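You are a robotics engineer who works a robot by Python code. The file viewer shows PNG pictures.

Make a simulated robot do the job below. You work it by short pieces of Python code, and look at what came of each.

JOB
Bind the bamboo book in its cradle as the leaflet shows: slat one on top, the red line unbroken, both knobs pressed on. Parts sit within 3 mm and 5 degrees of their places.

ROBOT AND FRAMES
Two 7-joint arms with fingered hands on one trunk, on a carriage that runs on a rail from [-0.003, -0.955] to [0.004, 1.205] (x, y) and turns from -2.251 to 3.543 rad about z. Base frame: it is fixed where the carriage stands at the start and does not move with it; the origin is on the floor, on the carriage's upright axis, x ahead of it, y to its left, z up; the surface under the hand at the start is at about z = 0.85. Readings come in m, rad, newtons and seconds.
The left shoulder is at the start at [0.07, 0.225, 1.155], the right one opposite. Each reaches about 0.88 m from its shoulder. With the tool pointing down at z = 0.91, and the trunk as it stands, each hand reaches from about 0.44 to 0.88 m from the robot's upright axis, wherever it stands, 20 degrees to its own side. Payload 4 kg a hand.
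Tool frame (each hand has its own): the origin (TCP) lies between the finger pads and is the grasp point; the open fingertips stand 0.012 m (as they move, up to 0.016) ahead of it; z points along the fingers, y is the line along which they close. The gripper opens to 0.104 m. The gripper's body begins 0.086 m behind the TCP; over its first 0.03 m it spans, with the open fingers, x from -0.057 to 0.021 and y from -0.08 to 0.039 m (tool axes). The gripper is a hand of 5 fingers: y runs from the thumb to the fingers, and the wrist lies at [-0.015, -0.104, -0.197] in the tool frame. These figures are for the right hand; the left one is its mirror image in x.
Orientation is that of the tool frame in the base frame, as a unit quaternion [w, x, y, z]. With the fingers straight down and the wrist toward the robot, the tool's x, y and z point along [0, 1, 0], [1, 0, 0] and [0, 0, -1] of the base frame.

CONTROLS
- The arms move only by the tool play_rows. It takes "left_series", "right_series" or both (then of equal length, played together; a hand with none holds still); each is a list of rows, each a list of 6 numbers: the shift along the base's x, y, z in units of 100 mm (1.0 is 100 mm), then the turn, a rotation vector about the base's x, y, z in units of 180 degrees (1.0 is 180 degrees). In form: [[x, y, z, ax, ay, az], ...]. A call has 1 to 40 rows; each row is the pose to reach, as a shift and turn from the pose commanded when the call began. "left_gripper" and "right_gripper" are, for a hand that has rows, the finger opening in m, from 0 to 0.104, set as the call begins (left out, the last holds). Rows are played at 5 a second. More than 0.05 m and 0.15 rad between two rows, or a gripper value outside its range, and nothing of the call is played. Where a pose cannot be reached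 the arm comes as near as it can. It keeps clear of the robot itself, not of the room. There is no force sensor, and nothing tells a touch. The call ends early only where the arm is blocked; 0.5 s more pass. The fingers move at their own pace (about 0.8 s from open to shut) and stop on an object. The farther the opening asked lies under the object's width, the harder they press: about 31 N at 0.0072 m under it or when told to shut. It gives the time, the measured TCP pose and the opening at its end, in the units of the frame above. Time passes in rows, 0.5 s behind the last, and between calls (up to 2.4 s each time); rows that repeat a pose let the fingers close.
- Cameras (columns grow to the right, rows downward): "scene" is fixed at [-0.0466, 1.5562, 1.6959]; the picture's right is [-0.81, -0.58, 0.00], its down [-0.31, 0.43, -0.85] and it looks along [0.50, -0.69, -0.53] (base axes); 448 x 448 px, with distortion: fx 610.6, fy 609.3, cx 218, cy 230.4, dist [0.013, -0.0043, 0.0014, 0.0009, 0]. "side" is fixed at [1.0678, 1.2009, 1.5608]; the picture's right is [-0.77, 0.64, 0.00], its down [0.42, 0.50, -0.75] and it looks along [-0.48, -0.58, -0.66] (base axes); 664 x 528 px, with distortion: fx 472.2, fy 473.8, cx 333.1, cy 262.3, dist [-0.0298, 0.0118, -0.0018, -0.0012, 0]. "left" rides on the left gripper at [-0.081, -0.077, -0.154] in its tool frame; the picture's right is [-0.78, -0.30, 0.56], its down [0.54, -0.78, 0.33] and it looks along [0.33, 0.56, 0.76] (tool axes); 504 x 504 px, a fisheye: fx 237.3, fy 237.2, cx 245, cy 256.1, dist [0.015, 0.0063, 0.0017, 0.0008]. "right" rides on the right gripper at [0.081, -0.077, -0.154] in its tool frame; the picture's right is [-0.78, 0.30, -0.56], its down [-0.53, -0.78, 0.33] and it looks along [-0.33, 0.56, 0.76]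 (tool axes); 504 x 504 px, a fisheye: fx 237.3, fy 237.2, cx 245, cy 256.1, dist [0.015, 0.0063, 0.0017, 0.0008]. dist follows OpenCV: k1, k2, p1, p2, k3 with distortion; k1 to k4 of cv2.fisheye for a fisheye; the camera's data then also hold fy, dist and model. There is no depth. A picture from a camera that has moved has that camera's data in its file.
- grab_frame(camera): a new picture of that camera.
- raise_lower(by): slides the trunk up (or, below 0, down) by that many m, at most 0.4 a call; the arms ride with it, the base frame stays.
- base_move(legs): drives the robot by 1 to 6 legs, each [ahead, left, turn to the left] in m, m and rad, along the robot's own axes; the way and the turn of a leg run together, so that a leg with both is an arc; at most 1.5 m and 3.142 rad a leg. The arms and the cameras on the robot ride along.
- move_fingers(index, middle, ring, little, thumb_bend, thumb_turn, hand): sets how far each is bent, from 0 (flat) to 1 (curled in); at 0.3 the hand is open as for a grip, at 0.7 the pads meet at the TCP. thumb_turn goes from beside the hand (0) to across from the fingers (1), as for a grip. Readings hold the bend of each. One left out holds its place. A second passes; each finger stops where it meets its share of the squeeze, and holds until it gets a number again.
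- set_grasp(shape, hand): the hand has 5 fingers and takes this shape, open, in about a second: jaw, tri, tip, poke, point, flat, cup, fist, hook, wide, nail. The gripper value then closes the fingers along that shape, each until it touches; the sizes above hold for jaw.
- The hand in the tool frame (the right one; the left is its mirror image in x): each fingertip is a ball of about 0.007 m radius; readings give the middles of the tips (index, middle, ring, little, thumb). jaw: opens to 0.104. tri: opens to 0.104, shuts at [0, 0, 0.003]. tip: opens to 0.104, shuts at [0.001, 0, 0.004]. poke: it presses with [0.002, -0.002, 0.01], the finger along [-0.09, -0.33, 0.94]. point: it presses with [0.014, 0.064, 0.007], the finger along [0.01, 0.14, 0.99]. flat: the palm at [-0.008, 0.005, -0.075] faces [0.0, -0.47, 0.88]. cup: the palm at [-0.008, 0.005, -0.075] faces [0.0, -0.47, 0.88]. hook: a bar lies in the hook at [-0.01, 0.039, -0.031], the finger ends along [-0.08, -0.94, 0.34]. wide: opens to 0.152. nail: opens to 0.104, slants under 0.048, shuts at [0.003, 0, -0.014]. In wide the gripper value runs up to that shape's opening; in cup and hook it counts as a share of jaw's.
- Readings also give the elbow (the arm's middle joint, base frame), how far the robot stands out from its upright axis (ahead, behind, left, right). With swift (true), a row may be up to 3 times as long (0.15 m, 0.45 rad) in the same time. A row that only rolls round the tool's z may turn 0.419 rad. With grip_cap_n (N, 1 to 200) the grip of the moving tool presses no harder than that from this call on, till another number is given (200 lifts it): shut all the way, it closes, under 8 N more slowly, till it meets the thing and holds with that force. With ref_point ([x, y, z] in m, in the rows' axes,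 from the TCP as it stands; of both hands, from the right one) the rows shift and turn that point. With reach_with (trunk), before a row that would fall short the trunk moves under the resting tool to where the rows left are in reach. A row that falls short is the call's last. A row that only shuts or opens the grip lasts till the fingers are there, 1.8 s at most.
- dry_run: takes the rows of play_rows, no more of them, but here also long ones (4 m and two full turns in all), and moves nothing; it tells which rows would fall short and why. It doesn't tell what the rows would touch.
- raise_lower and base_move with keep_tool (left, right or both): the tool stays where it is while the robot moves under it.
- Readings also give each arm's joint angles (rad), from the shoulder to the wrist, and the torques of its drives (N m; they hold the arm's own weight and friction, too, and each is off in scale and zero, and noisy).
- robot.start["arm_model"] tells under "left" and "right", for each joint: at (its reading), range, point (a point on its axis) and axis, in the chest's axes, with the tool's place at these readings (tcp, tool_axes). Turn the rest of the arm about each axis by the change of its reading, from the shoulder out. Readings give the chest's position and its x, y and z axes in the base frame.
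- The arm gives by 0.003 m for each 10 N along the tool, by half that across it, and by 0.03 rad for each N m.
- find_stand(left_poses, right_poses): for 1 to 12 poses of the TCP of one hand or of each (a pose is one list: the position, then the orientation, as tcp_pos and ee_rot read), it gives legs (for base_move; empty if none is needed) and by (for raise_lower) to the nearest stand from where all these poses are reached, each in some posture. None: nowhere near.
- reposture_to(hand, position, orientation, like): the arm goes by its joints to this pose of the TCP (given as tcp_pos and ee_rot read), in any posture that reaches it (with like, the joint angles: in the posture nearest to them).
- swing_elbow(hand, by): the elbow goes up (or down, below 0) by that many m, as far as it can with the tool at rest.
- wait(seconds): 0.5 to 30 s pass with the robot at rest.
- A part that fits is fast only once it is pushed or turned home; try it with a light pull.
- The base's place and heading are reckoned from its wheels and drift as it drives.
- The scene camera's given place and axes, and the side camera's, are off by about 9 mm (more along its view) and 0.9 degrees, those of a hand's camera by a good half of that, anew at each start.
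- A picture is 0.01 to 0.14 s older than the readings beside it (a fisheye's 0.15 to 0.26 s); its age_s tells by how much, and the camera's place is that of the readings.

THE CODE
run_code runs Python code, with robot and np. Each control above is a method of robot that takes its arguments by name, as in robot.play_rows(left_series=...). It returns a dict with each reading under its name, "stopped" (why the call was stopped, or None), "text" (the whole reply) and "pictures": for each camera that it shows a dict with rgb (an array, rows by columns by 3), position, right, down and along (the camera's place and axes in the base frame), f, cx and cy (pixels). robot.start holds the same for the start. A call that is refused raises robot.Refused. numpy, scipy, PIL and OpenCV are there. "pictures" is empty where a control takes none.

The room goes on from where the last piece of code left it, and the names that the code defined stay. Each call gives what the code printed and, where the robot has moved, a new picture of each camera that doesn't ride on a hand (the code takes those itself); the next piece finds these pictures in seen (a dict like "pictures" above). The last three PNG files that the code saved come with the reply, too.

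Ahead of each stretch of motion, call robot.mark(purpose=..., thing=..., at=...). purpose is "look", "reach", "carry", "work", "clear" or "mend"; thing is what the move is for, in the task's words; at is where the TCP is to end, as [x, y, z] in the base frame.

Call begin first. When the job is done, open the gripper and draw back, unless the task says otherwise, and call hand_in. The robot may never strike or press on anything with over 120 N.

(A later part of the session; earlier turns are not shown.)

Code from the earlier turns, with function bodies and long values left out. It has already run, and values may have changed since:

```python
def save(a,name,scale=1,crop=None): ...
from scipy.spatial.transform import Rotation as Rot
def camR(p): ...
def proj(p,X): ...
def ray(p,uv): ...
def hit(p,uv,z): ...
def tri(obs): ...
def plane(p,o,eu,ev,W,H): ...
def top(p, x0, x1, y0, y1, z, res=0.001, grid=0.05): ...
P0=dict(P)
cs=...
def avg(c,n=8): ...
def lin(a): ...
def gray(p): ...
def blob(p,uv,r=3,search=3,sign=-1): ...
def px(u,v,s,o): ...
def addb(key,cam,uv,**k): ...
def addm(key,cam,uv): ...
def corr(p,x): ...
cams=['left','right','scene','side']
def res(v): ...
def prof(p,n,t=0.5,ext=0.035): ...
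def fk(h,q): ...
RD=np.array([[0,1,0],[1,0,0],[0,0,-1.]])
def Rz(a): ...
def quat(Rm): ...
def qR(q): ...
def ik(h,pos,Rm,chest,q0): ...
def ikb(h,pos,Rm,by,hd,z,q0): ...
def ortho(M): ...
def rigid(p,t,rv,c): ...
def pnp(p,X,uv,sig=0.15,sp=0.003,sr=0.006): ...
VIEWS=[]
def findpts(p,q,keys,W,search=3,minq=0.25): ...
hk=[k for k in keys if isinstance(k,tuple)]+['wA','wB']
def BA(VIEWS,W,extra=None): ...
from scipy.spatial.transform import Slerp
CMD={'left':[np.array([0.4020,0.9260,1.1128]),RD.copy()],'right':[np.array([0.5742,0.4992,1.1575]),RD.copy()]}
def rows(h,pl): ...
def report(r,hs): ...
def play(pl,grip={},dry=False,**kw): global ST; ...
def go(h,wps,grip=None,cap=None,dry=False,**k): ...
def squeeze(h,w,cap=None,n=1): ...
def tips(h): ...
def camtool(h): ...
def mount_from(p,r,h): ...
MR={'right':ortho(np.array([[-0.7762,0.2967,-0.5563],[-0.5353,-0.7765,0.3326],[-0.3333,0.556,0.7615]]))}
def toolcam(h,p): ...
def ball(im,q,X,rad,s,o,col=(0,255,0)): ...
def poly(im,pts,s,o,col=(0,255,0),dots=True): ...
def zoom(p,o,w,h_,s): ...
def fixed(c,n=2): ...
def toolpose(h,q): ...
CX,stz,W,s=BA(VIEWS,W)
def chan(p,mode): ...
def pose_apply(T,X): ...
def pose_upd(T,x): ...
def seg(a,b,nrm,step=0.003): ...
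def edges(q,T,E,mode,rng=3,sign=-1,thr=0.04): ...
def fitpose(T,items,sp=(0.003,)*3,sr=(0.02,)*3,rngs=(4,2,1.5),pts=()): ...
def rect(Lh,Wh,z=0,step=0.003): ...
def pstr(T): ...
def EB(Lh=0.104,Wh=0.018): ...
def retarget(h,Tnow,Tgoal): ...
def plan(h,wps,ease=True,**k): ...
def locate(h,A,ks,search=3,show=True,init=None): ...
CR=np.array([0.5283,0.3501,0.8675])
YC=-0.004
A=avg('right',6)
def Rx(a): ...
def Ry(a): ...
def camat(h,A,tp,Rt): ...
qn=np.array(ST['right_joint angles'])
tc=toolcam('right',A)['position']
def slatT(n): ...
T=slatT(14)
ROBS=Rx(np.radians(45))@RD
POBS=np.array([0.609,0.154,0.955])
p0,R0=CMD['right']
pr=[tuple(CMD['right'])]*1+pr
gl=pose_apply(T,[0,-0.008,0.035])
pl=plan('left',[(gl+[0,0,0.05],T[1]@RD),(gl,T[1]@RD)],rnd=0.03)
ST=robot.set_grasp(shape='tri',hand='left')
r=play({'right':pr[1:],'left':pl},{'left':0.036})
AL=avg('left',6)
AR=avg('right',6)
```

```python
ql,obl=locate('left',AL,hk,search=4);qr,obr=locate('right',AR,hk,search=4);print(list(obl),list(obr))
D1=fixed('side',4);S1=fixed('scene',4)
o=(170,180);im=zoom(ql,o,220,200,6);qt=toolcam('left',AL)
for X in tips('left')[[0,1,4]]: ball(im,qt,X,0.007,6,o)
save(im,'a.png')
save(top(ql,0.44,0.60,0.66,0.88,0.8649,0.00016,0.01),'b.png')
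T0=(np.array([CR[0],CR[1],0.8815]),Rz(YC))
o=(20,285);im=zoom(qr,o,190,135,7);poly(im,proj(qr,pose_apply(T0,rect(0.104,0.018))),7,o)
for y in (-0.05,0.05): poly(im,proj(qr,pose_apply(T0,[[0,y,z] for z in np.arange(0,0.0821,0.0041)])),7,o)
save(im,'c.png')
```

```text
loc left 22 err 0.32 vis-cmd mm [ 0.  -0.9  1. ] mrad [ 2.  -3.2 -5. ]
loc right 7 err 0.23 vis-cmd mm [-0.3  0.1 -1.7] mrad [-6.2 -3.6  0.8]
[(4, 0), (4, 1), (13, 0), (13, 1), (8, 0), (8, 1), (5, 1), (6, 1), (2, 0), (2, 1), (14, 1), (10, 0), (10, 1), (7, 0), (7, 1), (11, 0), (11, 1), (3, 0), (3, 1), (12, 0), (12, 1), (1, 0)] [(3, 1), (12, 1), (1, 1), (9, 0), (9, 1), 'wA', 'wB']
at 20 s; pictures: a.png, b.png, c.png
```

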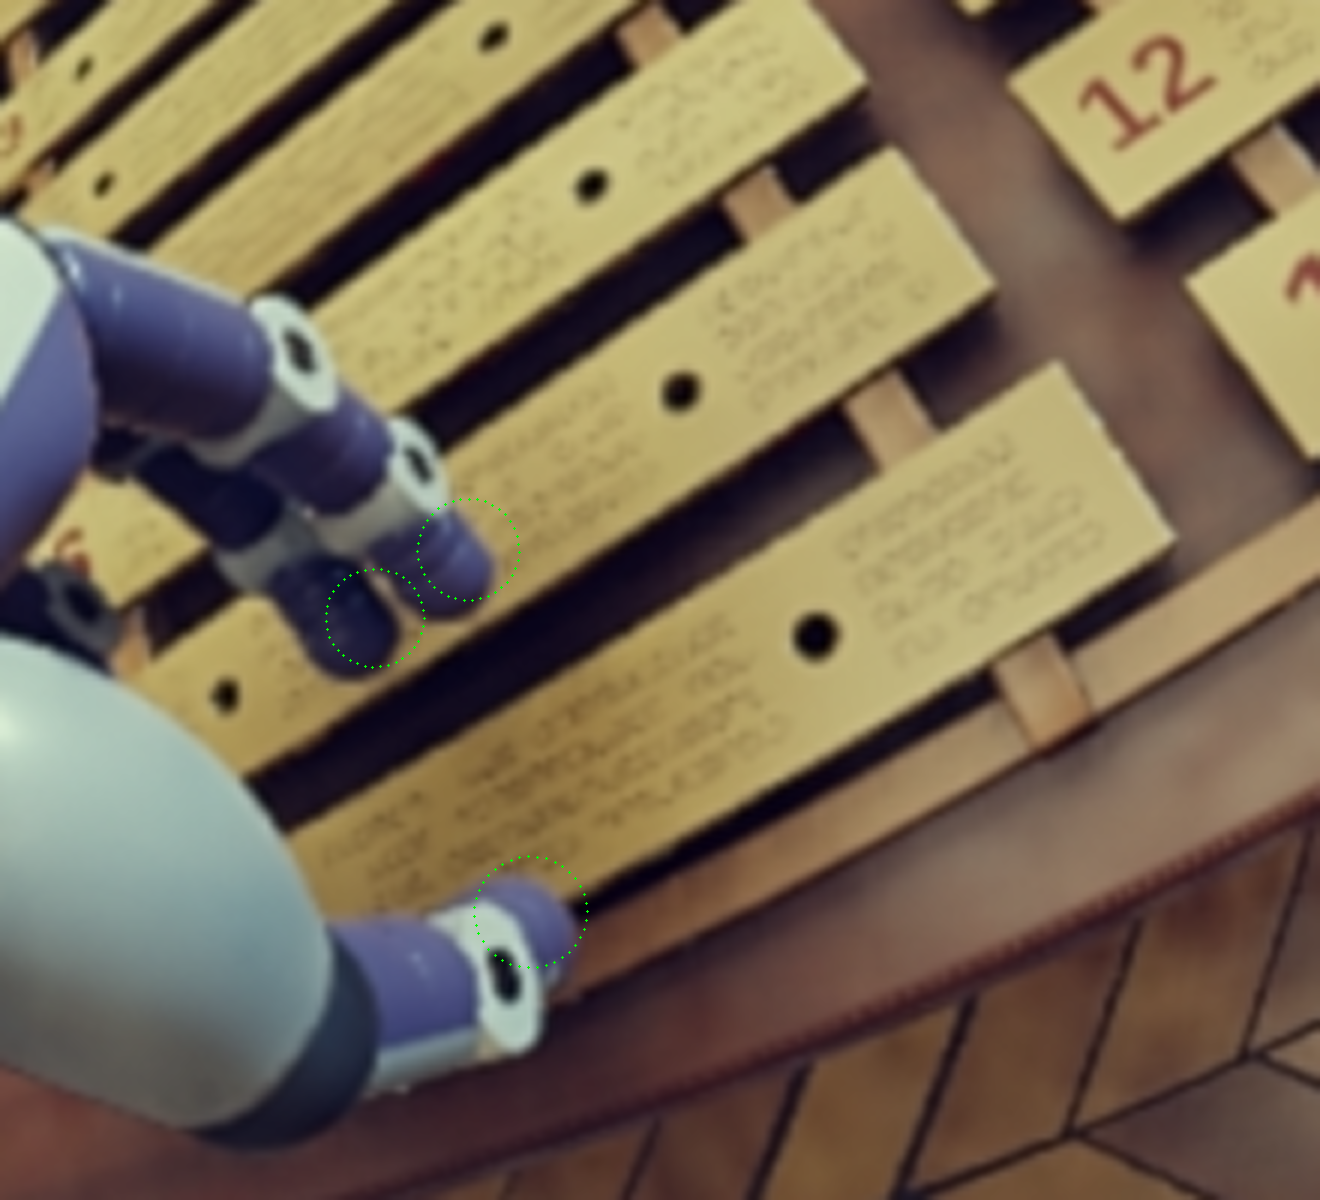

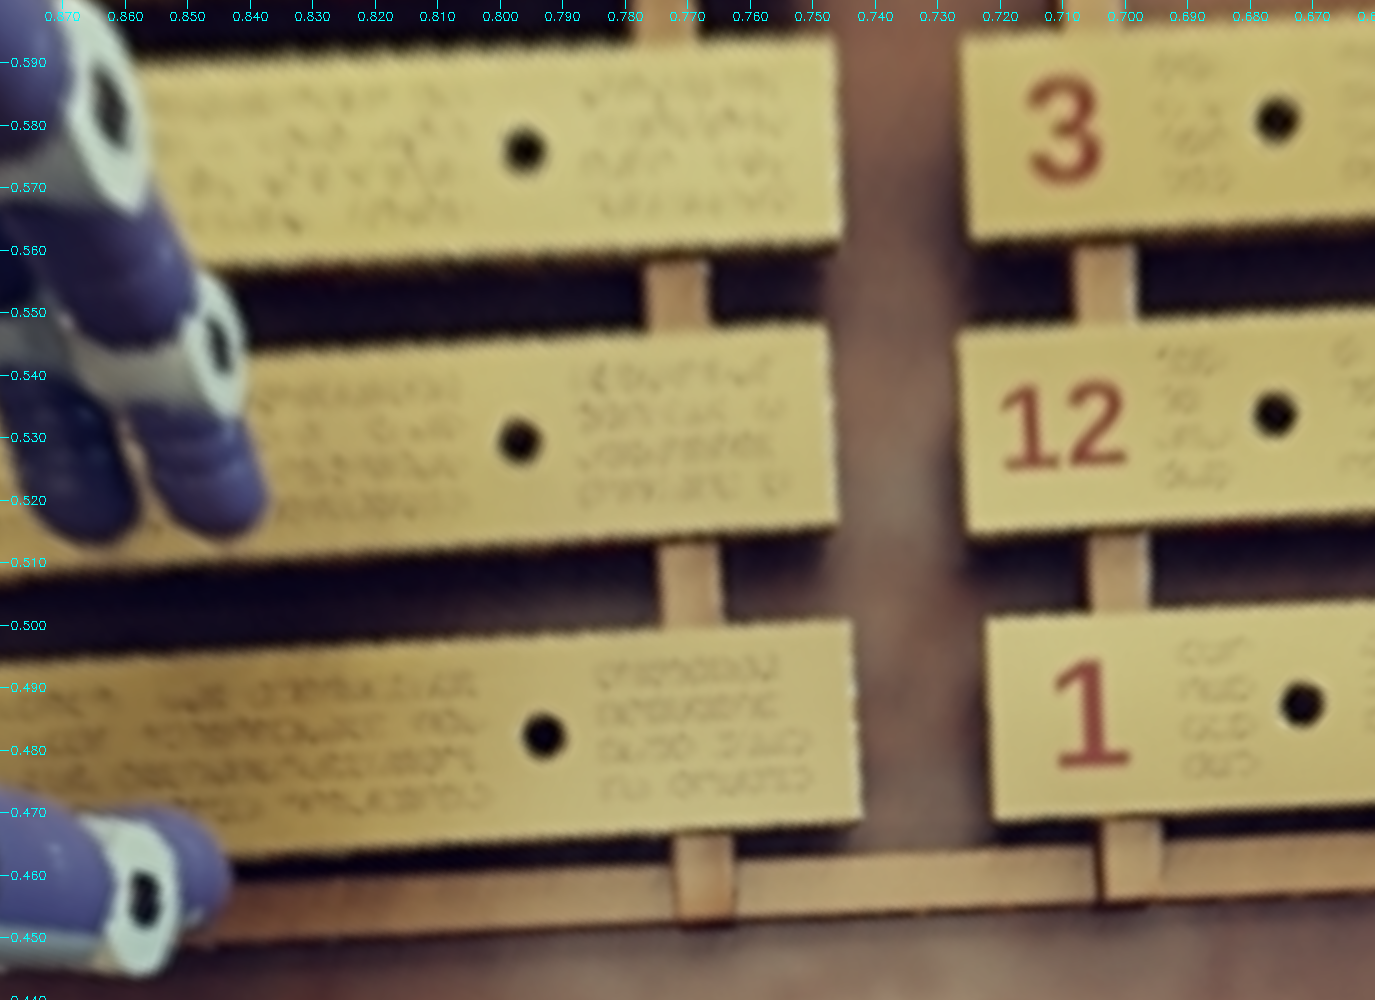

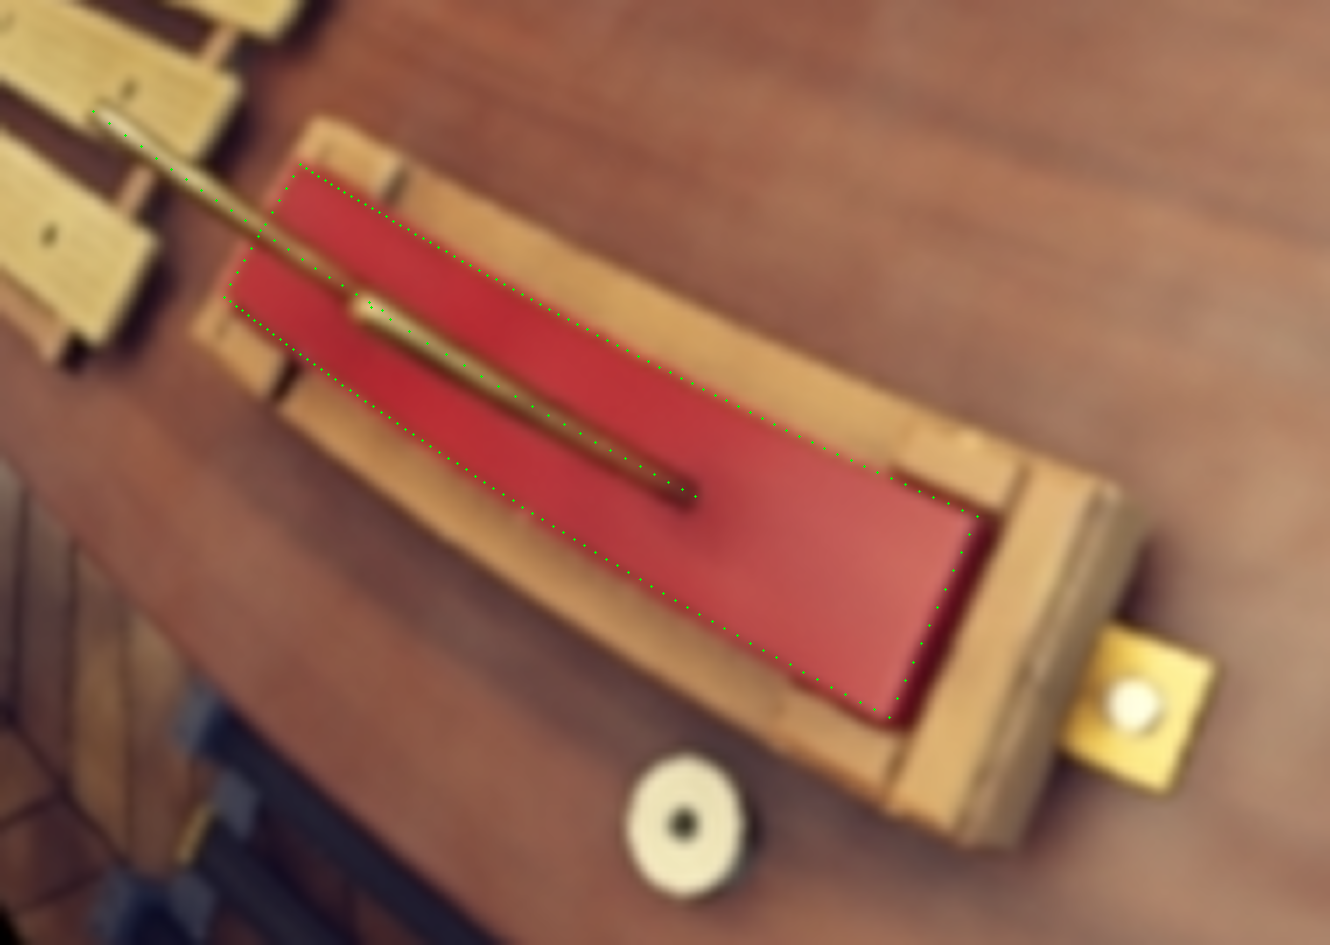

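```python
dl=np.array([-0.0033,0.0023,0.0032])
for h in CMD: CMD[h][0]=CMD[h][0]+[0,-0.0012,0]
PRI={c:np.zeros(6) for c in cams}
for h in ('left','right'):
    CX[h]=CX[h].copy();CX[h][:3]-=(MR[h]@RD.T)@dl;PRI[h][:3]=CX[h][:3]
for c in ('scene','side'):
    CX[c]=CX[c].copy();CX[c][:3]-=camR(P0[c])@dl
W={k:v-dl for k,v in W.items()};CR=CR-dl+[0,0,0.002]
o=(20,285)
obr['sR']=px(1132,705,7,o)
VIEWS.append(dict(cam='left',p=AL,stand=1,obs=obl));VIEWS.append(dict(cam='right',p=AR,stand=1,obs=obr))
for k,uv in {'TL':(257,140),'TR':(737,84),'BL':(265,436)}.items(): pass
def extra(v,X,ki): return np.r_[(v[0:3]-PRI['left'][:3])/0.0007,(v[6:9]-PRI['right'][:3])/0.0007]
CX,stz,W,s=BA(VIEWS,W,extra)
print({c:x.round(4) for c,x in CX.items()},stz.round(4),s.cost)
for V in VIEWS: print(V['cam'],V['dv'].round(4),'max err %.2f'%max(np.abs(proj(V['q'],W[k])-uv).max() for k,uv in V['obs'].items() if k in W and k not in cs))
QS=VIEWS[3]['q'];QC=VIEWS[2]['q'];QR=VIEWS[-1]['q'];ql=VIEWS[-2]['q']
for h,q in (('left',ql),('right',QR)):
    a,b=toolpose(h,q);print(h,((a-CMD[h][0])*1000).round(1),(Rot.from_matrix(b@CMD[h][1].T).as_rotvec()*1000).round(1))
for k in ['wA','wB','sL','sR','kA','kB',(14,0),(14,1)]: print(k,W[k].round(4))
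D1=fixed('side',4);S1=fixed('scene',4)
o=(170,180);im=zoom(ql,o,220,200,4);qt=toolcam('left',AL)
for X in tips('left')[[0,1,4]]: ball(im,qt,X,0.007,4,o)
save(im,'a.png')
T0=(np.array([CR[0],CR[1],CR[2]+0.012]),Rz(YC));print(T0[0])
for nm,q,o in (('b.png',D1,(240,155)),('c.png',S1,(275,190))):
    im=zoom(q,o,85,90,11);poly(im,proj(q,pose_apply(T0,rect(0.104,0.018))),11,o)
    for y in (-0.05,0.05): poly(im,proj(q,pose_apply(T0,[[0,y,z] for z in np.arange(0,0.0821,0.0041)])),11,o)
    save(im,nm)
```

```text
{'left': array([ 0.0014, -0.0036,  0.0077, -0.003 ,  0.009 , -0.0017]), 'right': array([ 0.0013,  0.0012,  0.0025,  0.0076, -0.0004, -0.0007]), 'scene': array([ 0.0018, -0.0024,  0.0012,  0.0114, -0.0084, -0.004 ]), 'side': array([-0.0028,  0.0032,  0.0078,  0.    , -0.0005, -0.0057])} [ 1.000e-04 -1.200e-03  4.000e-04  8.624e-01] 80.75251019183168
left [ 0.0002 -0.0002  0.0003  0.0005  0.0002  0.0007] max err 0.95
right [-0.0002  0.0004 -0.      0.0012  0.0005 -0.0008] max err 0.45
scene [-0.  0. -0. -0.  0. -0.] max err 0.30
side [ 0. -0. -0. -0. -0.  0.] max err 0.19
left [-0.0002  0.0002  0.     -0.0014  0.0011  0.0001] max err 0.25
right [-0.0001 -0.      0.0005 -0.0005  0.0005  0.0009] max err 0.38
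right [ 0.0007 -0.0002 -0.0001  0.0006 -0.0003 -0.0003] max err 0.11
right [ 0.      0.0006 -0.0003  0.0005 -0.0002 -0.0004] max err 0.16
left [-0.0001 -0.0002  0.0001  0.0003 -0.0008 -0.0006] max err 0.25
right [-0.0001 -0.0002 -0.0004 -0.0068 -0.0014  0.0002] max err 0.20
left [-0.2  0.3  1.3] [ 1.6 -2.5 -4.4]
right [ 0.7 -1.2 -0.5] [-5.9 -0.5  2.3]
wA [0.4763 0.2883 0.8564]
wB [0.5124 0.1508 0.8563]
sL [0.5328 0.4799 0.8524]
sR [0.5318 0.2177 0.8543]
kA [0.7138 0.2037 0.869 ]
kB [0.6276 0.1379 0.8685]
(14, 0) [0.4796 0.891  0.8624]
(14, 1) [0.4853 0.7911 0.8624]
[0.5316 0.3478 0.8783]
at 20 s; pictures: a.png, b.png, c.png
```

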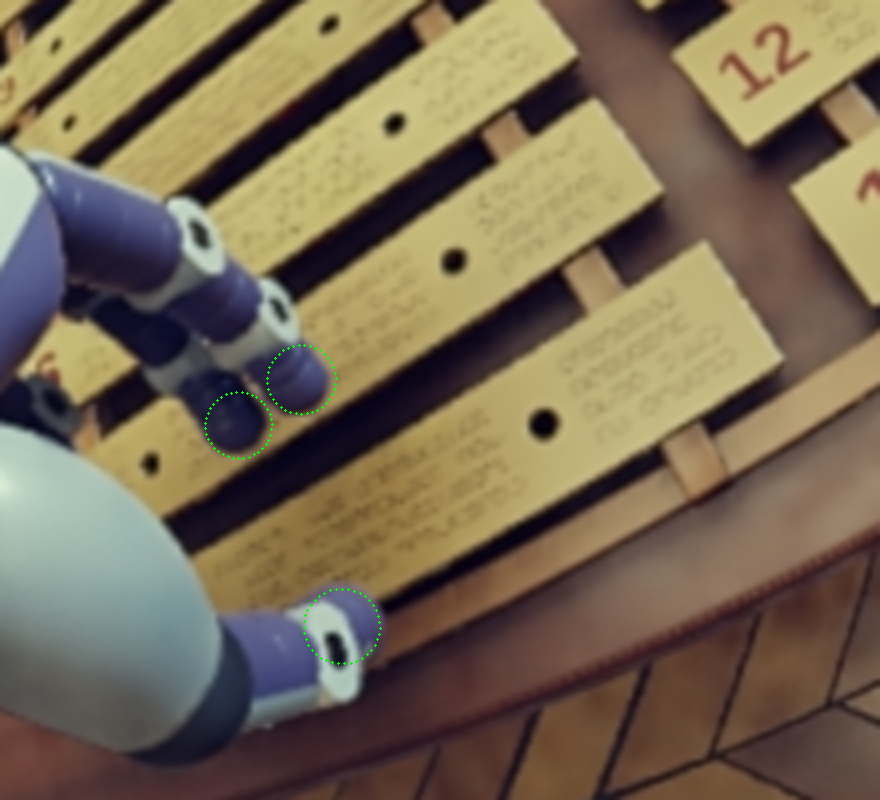

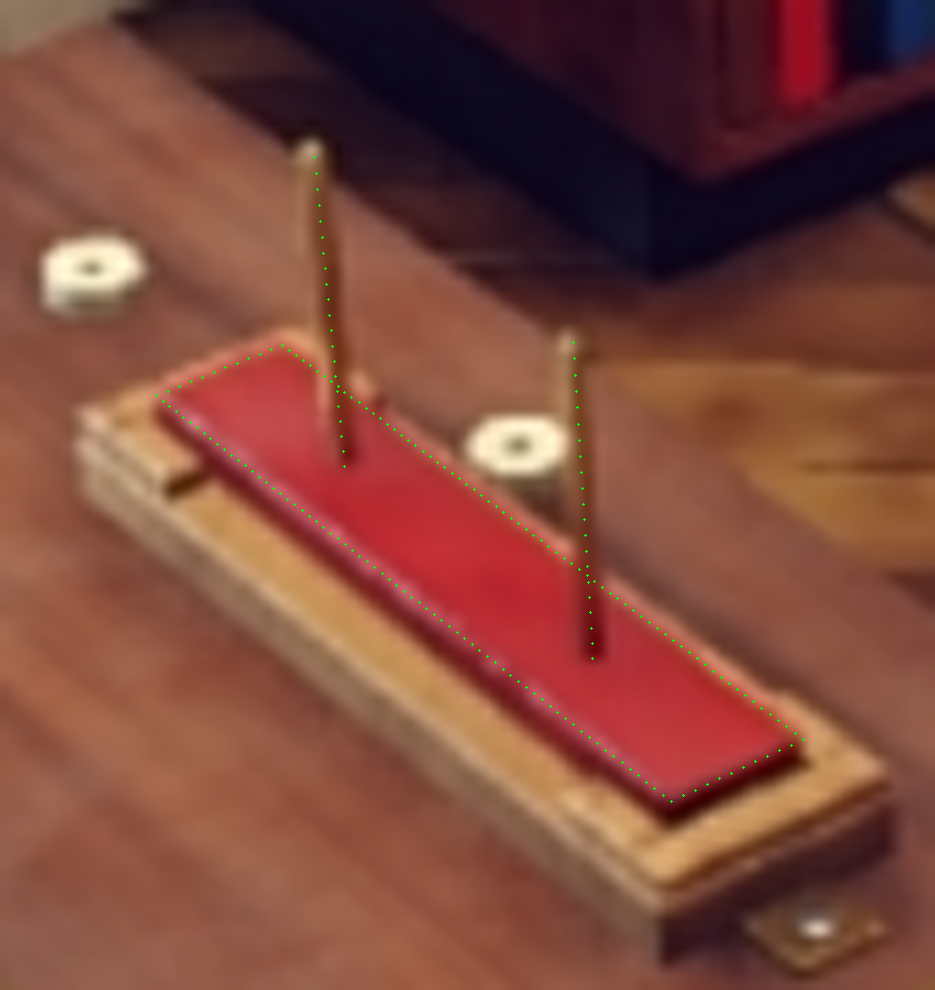

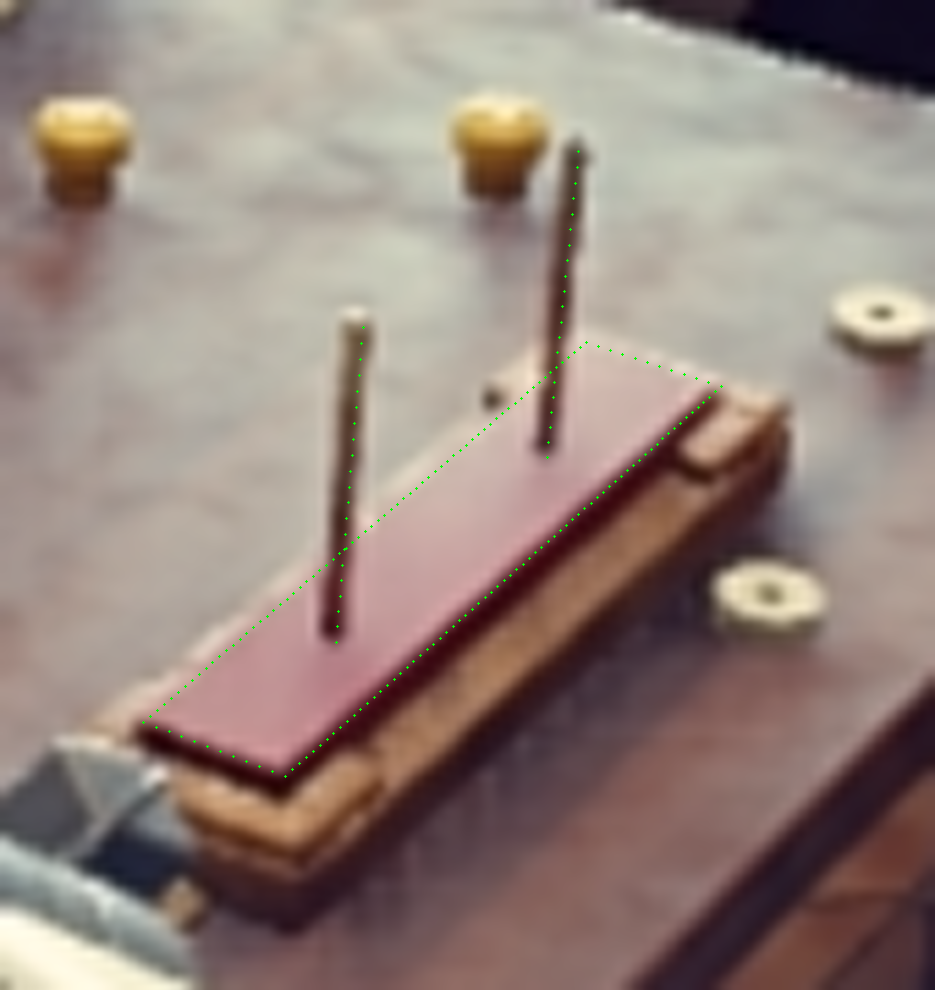

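```python
def goal_from_vis(h,q,pg,Rg):
    a,b=toolpose(h,q);return CMD[h][0]+(pg-a),Rg@b.T@CMD[h][1]
T=slatT(14);T2=slatT(2)
gp=pose_apply(T,[0,-0.008,0]);gap=((T2[0]-T[0])@T2[1][:,0]);print('pitch',gap)
pg=pose_apply(T,[-0.0006,-0.008,0.0033]);Rg=T[1]@RD
w=goal_from_vis('left',ql,pg,Rg);print(w[0],CMD['left'][0])
r=go('left',[(w[0]+[0,0,0.014],w[1]),w],slow=[(-0.010,None,0.006)],rnd=0.006);print(tips('left'),r['left_joint torques'])
AL=avg('left',6);ql,obl=locate('left',AL,hk)
a,b=toolpose('left',ql);print('tips in slat frame mm',(((a+tips('left')[[0,1,4]]@b.T)-T[0])@T[1]*1000).round(1))
o=(170,180);im=zoom(ql,o,220,200,6);qt=toolcam('left',AL)
for X in tips('left')[[0,1,4]]: ball(im,qt,X,0.007,6,o)
poly(im,proj(ql,pose_apply(T,rect(0.1,0.016))),6,o,(0,255,255));poly(im,proj(ql,pose_apply(T2,rect(0.1,0.016))),6,o,(0,255,255))
save(im,'a.png')
```

```text
pitch 0.047104590884034375
[0.48244963 0.8327131  0.86445826] [0.47996871 0.83375888 0.89992489]
left t 21.0 cmd [0.4824 0.8327 0.8645] read-cmd mm [0.3 0.3 4.6] mrad [  3. -15.  -6.] w 0.0346 stopped None
[[-0.0085  0.025   0.0035]
 [ 0.0094  0.0223  0.0033]
 [ 0.0255 -0.0069 -0.0541]
 [ 0.0365 -0.0077 -0.0622]
 [-0.0004 -0.0258  0.0033]] [6.06, 8.64, 4.46, -0.87, -0.39, -0.01, 0.0]
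loc left 2 err 0.04 vis-cmd mm [-0.7 -3.  -3.4] mrad [-23.7   0.6  17.4]
tips in slat frame mm [[ 23.8 -19.3  -4.8]
 [ 20.7  -1.5  -5. ]
 [-27.1 -12.3  -4.5]]
at 21 s; pictures: scene, side, a.png
```

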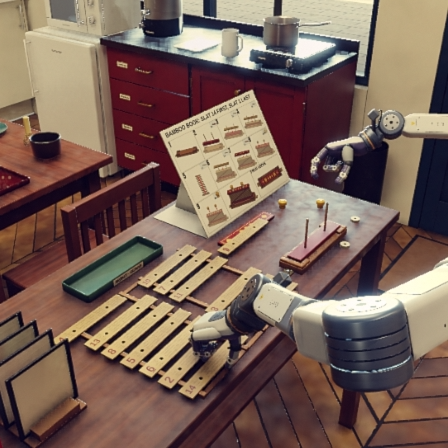

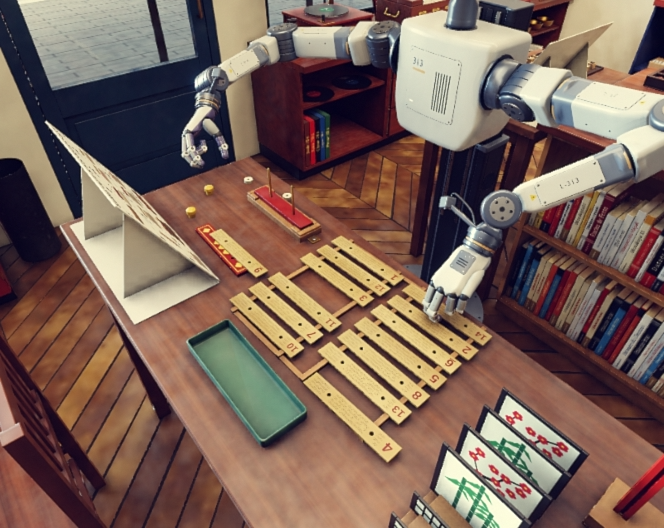

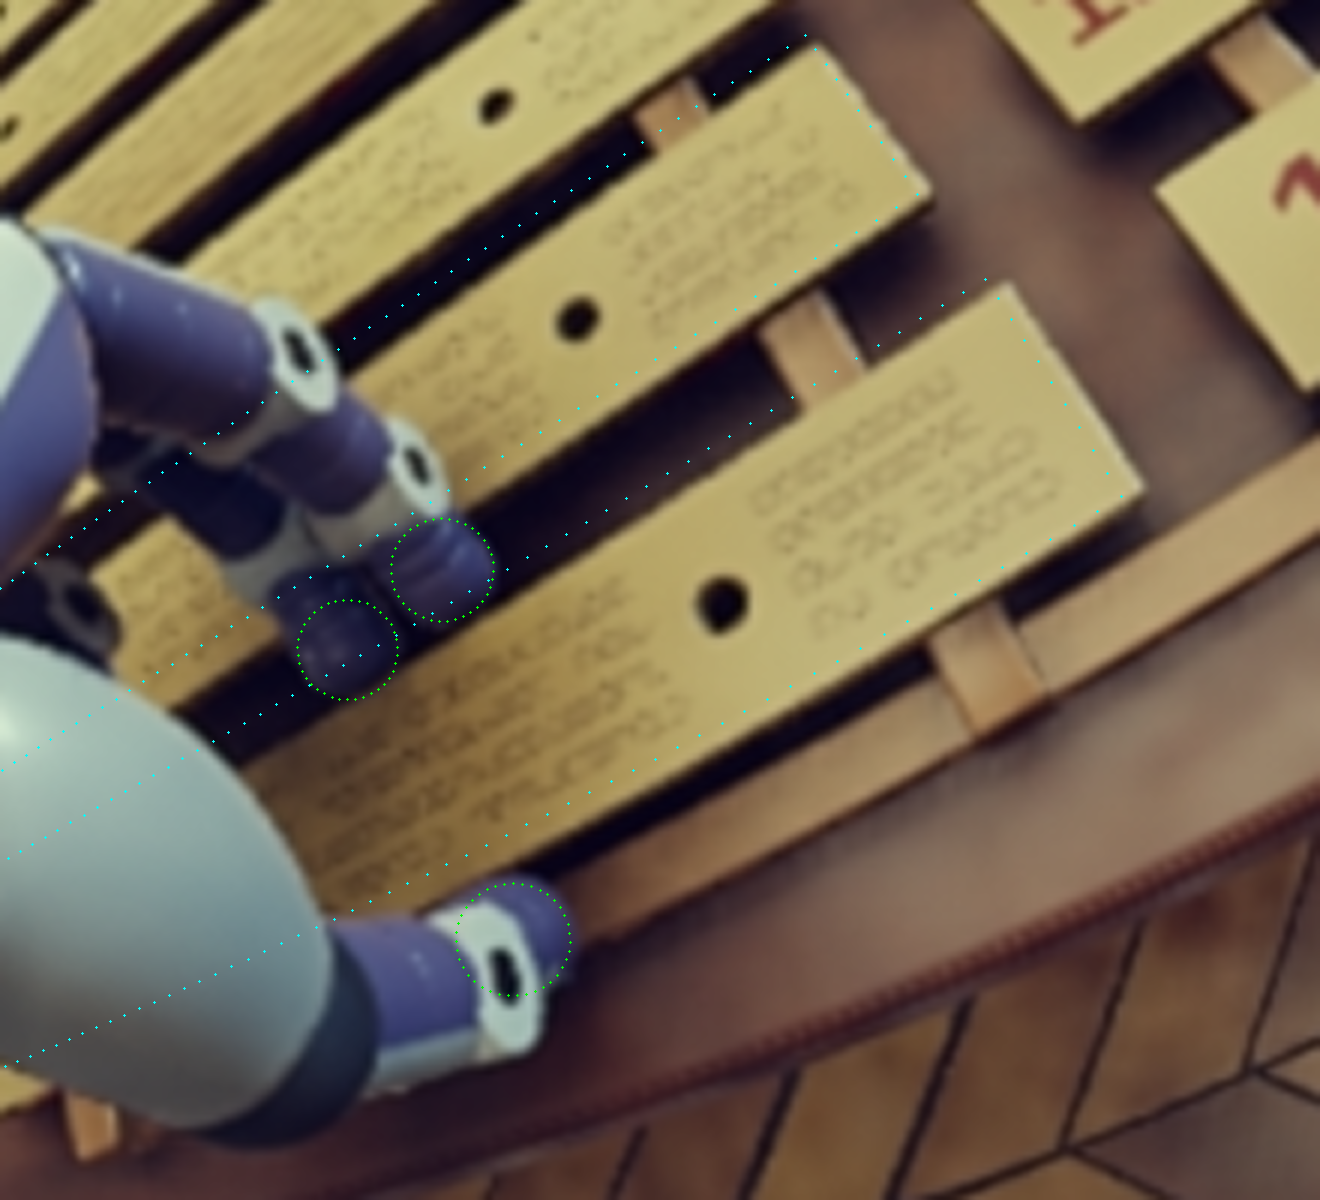

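```python
ql,obl=locate('left',AL,hk,init='read',search=3);print(list(obl))
a,b=toolpose('left',ql);print('tips in slat frame mm',(((a+tips('left')[[0,1,4]]@b.T)-T[0])@T[1]*1000).round(1))
o=(170,180);im=zoom(ql,o,220,200,6);qt=toolcam('left',AL)
poly(im,proj(ql,pose_apply(T,rect(0.1,0.016))),6,o,(0,255,255));poly(im,proj(ql,pose_apply(T2,rect(0.1,0.016))),6,o,(0,255,255))
save(im,'a.png')
D1=fixed('side');S1=fixed('scene')
o=(405,270);im=zoom(D1,o,80,70,13)
for X in tips('left')[[0,1,4]]: ball(im,D1,a+b@X,0.007,13,o)
poly(im,proj(D1,pose_apply(T,rect(0.1,0.016))),13,o,(0,255,255));poly(im,proj(D1,pose_apply(T2,rect(0.1,0.016))),13,o,(0,255,255));save(im,'b.png')
o=(180,320);im=zoom(S1,o,80,80,13)
for X in tips('left')[[0,1,4]]: ball(im,S1,a+b@X,0.007,13,o)
save(im,'c.png')
```

```text
loc left 18 err 0.56 vis-cmd mm [-0.2 -0.3  3.8] mrad [  4.1 -12.3  -3.9]
[(4, 0), (4, 1), (13, 0), (13, 1), (8, 0), (8, 1), (5, 1), (6, 1), (14, 1), (10, 1), (7, 0), (7, 1), (11, 0), (11, 1), (3, 0), (3, 1), (12, 0), (1, 0)]
tips in slat frame mm [[ 24.4 -17.1   2.6]
 [ 21.7   0.8   2.8]
 [-26.4  -9.    2.3]]
at 21 s; pictures: a.png, b.png, c.png
```

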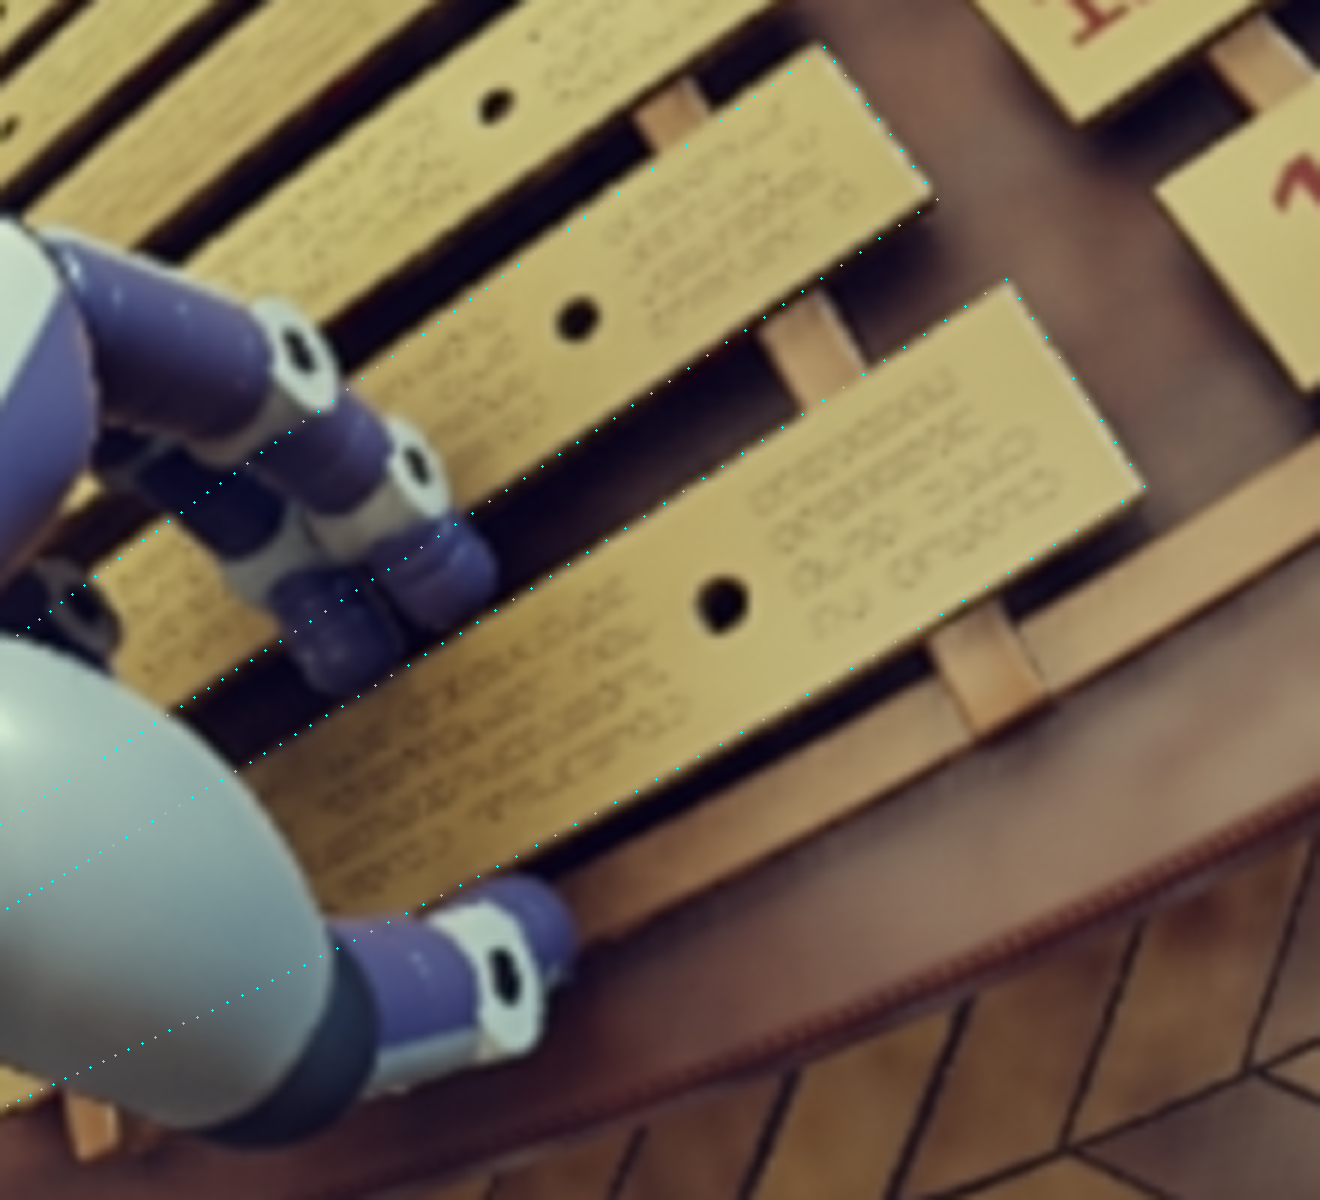

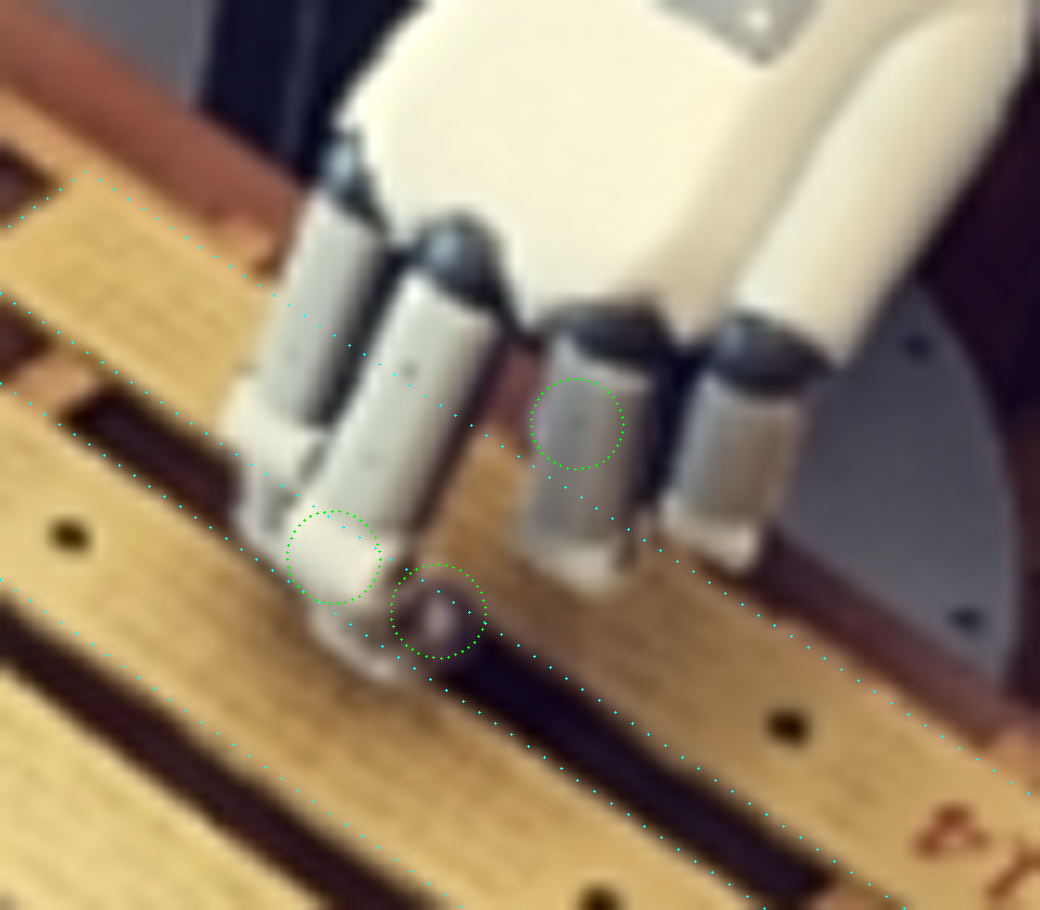

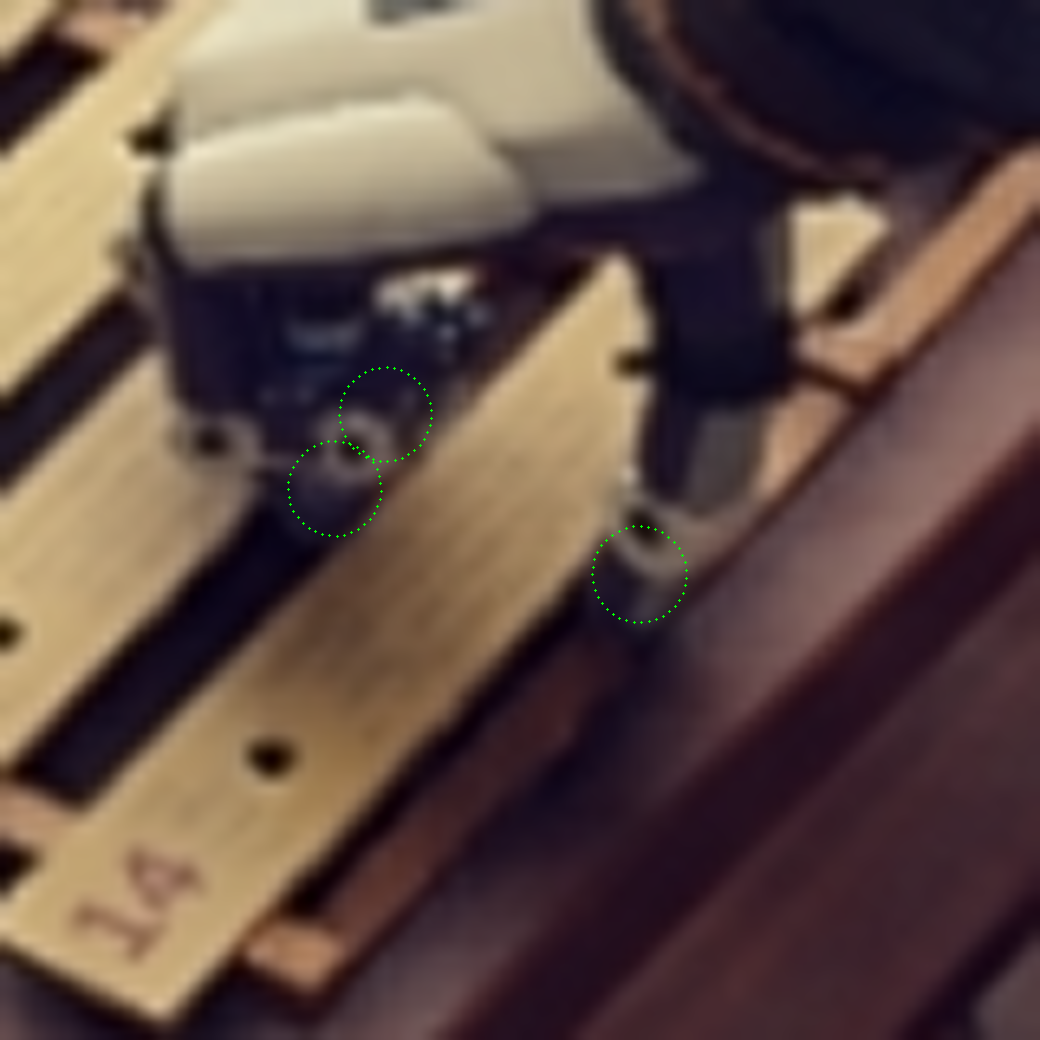

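```python
p0,R0=CMD['left']
r=go('left',[(p0+T[1]@[-0.004,0,0.0008],R0)],vmax=0.002);print(tips('left'),r['left_joint torques'])
def locate2(h,A,ks,**k):
    best=None
    for init in (None,'read'):
        q,ob=locate(h,A,ks,init=init,show=False,**k)
        if best is None or len(ob)>len(best[1]): best=(q,ob)
    q,ob=best;a,b=toolpose(h,q);tp,Rt=CMD[h]
    e=np.array([proj(q,W[k])-ob[k] for k in ob]) if ob else np.zeros(1)
    print('loc',h,len(ob),'err %.2f'%np.abs(e).max(),'vis-cmd mm',((a-tp)*1000).round(1),'mrad',(Rot.from_matrix(b@Rt.T).as_rotvec()*1000).round(1))
    return best
MOVED={14,2}
def hks(): return [k for k in hk if not(isinstance(k,tuple) and k[0] in MOVED)]
AL=avg('left',6);ql,obl=locate2('left',AL,hks())
a,b=toolpose('left',ql);print('tips in slat frame mm',(((a+tips('left')[[0,1,4]]@b.T)-T[0])@T[1]*1000).round(1))
o=(170,180);im=zoom(ql,o,220,200,6)
poly(im,proj(ql,pose_apply(T,rect(0.1,0.016))),6,o,(0,255,255));poly(im,proj(ql,pose_apply(T2,rect(0.1,0.016))),6,o,(0,255,255))
save(im,'a.png')
```

```text
left t 22.4 cmd [0.4785 0.8325 0.8653] read-cmd mm [0.4 0.4 1.6] mrad [-0. -7. -5.] w 0.0362 stopped None
[[-0.009   0.025   0.0036]
 [ 0.0085  0.0266  0.0047]
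 [ 0.0255 -0.0069 -0.0541]
 [ 0.0365 -0.0077 -0.0622]
 [-0.0004 -0.0258  0.0033]] [7.78, 9.55, 6.35, -0.18, -0.28, 0.44, 0.01]
loc left 17 err 0.18 vis-cmd mm [-0.1 -0.1  1.2] mrad [ 3.5 -6.8 -1.9]
tips in slat frame mm [[ 20.5 -17.3   0.5]
 [ 22.    0.2  -0.5]
 [-30.4  -8.9   0.6]]
at 22 s; pictures: scene, side, a.png
```

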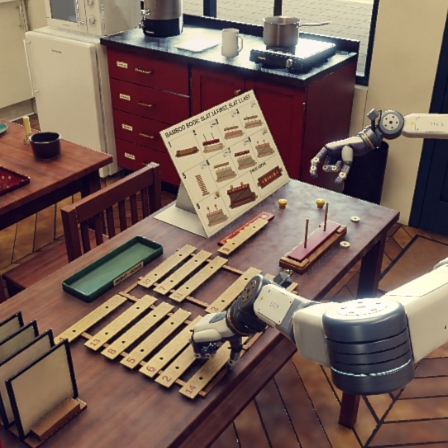

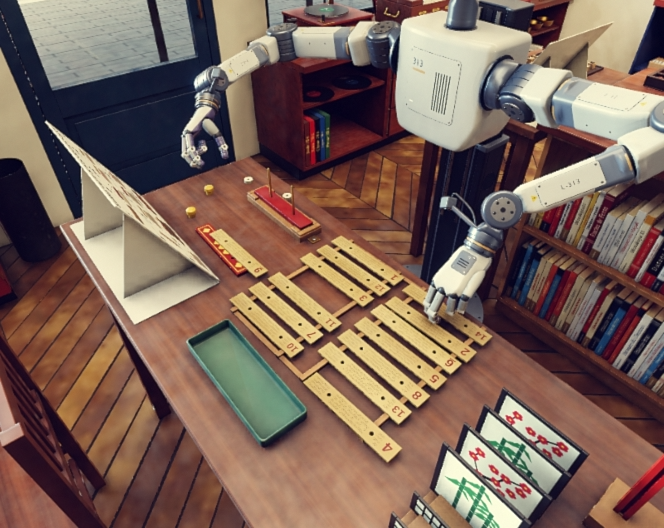

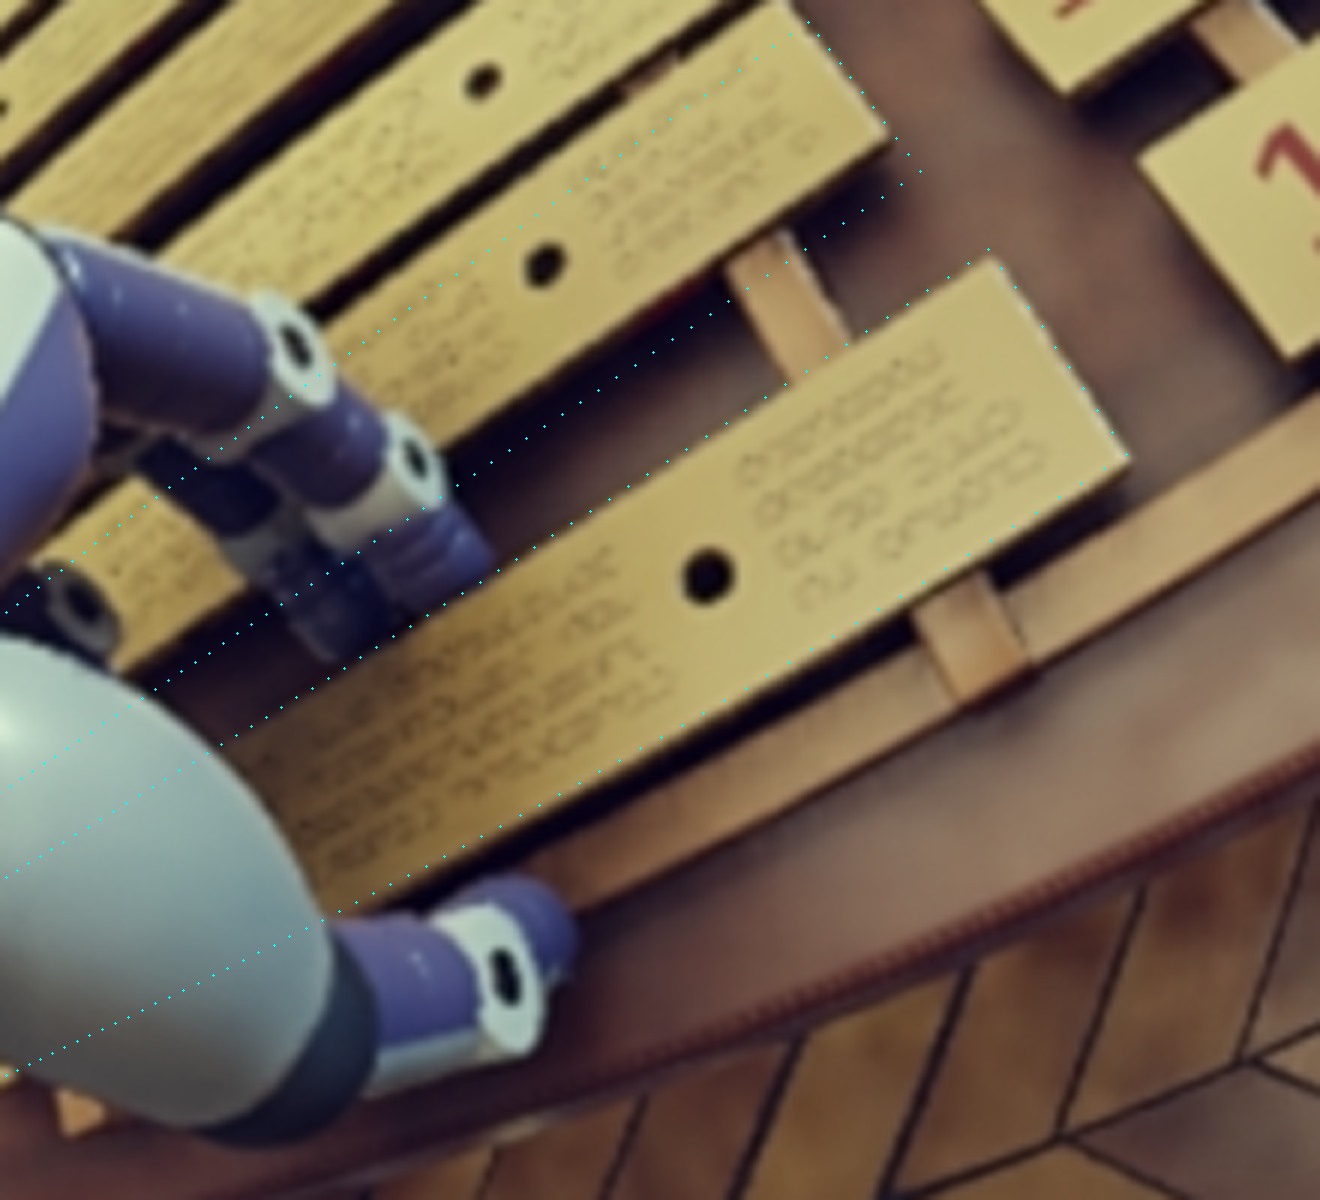

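```python
D1=fixed('side',3);S1=fixed('scene',3)
def gam(im,g=0.6): return (255*(im/255.)**g).astype(np.uint8)
ims=[]
for q,o in ((D1,(415,290)),(S1,(190,335))):
    im=gam(zoom(q,o,50,45,14));im2=im.copy()
    for X in tips('left')[[0,1,4]]: ball(im2,q,a+b@X,0.007,14,o)
    poly(im2,proj(q,pose_apply(T,rect(0.1,0.016))),14,o,(0,255,255))
    ims.append(np.hstack([im,im2]))
save(np.vstack(ims),'a.png')
o=(200,230);im=gam(zoom(ql,o,90,130,8));im2=im.copy()
for X in tips('left')[[0,1,4]]: ball(im2,ql,a+b@X,0.007,8,o)
save(np.hstack([im,im2]),'b.png')
print(ST['left_bend'])
```

```text
[0.56, 0.54, 0.95, 0.96, 0.57, 1.0]
at 22 s; pictures: a.png, b.png
```

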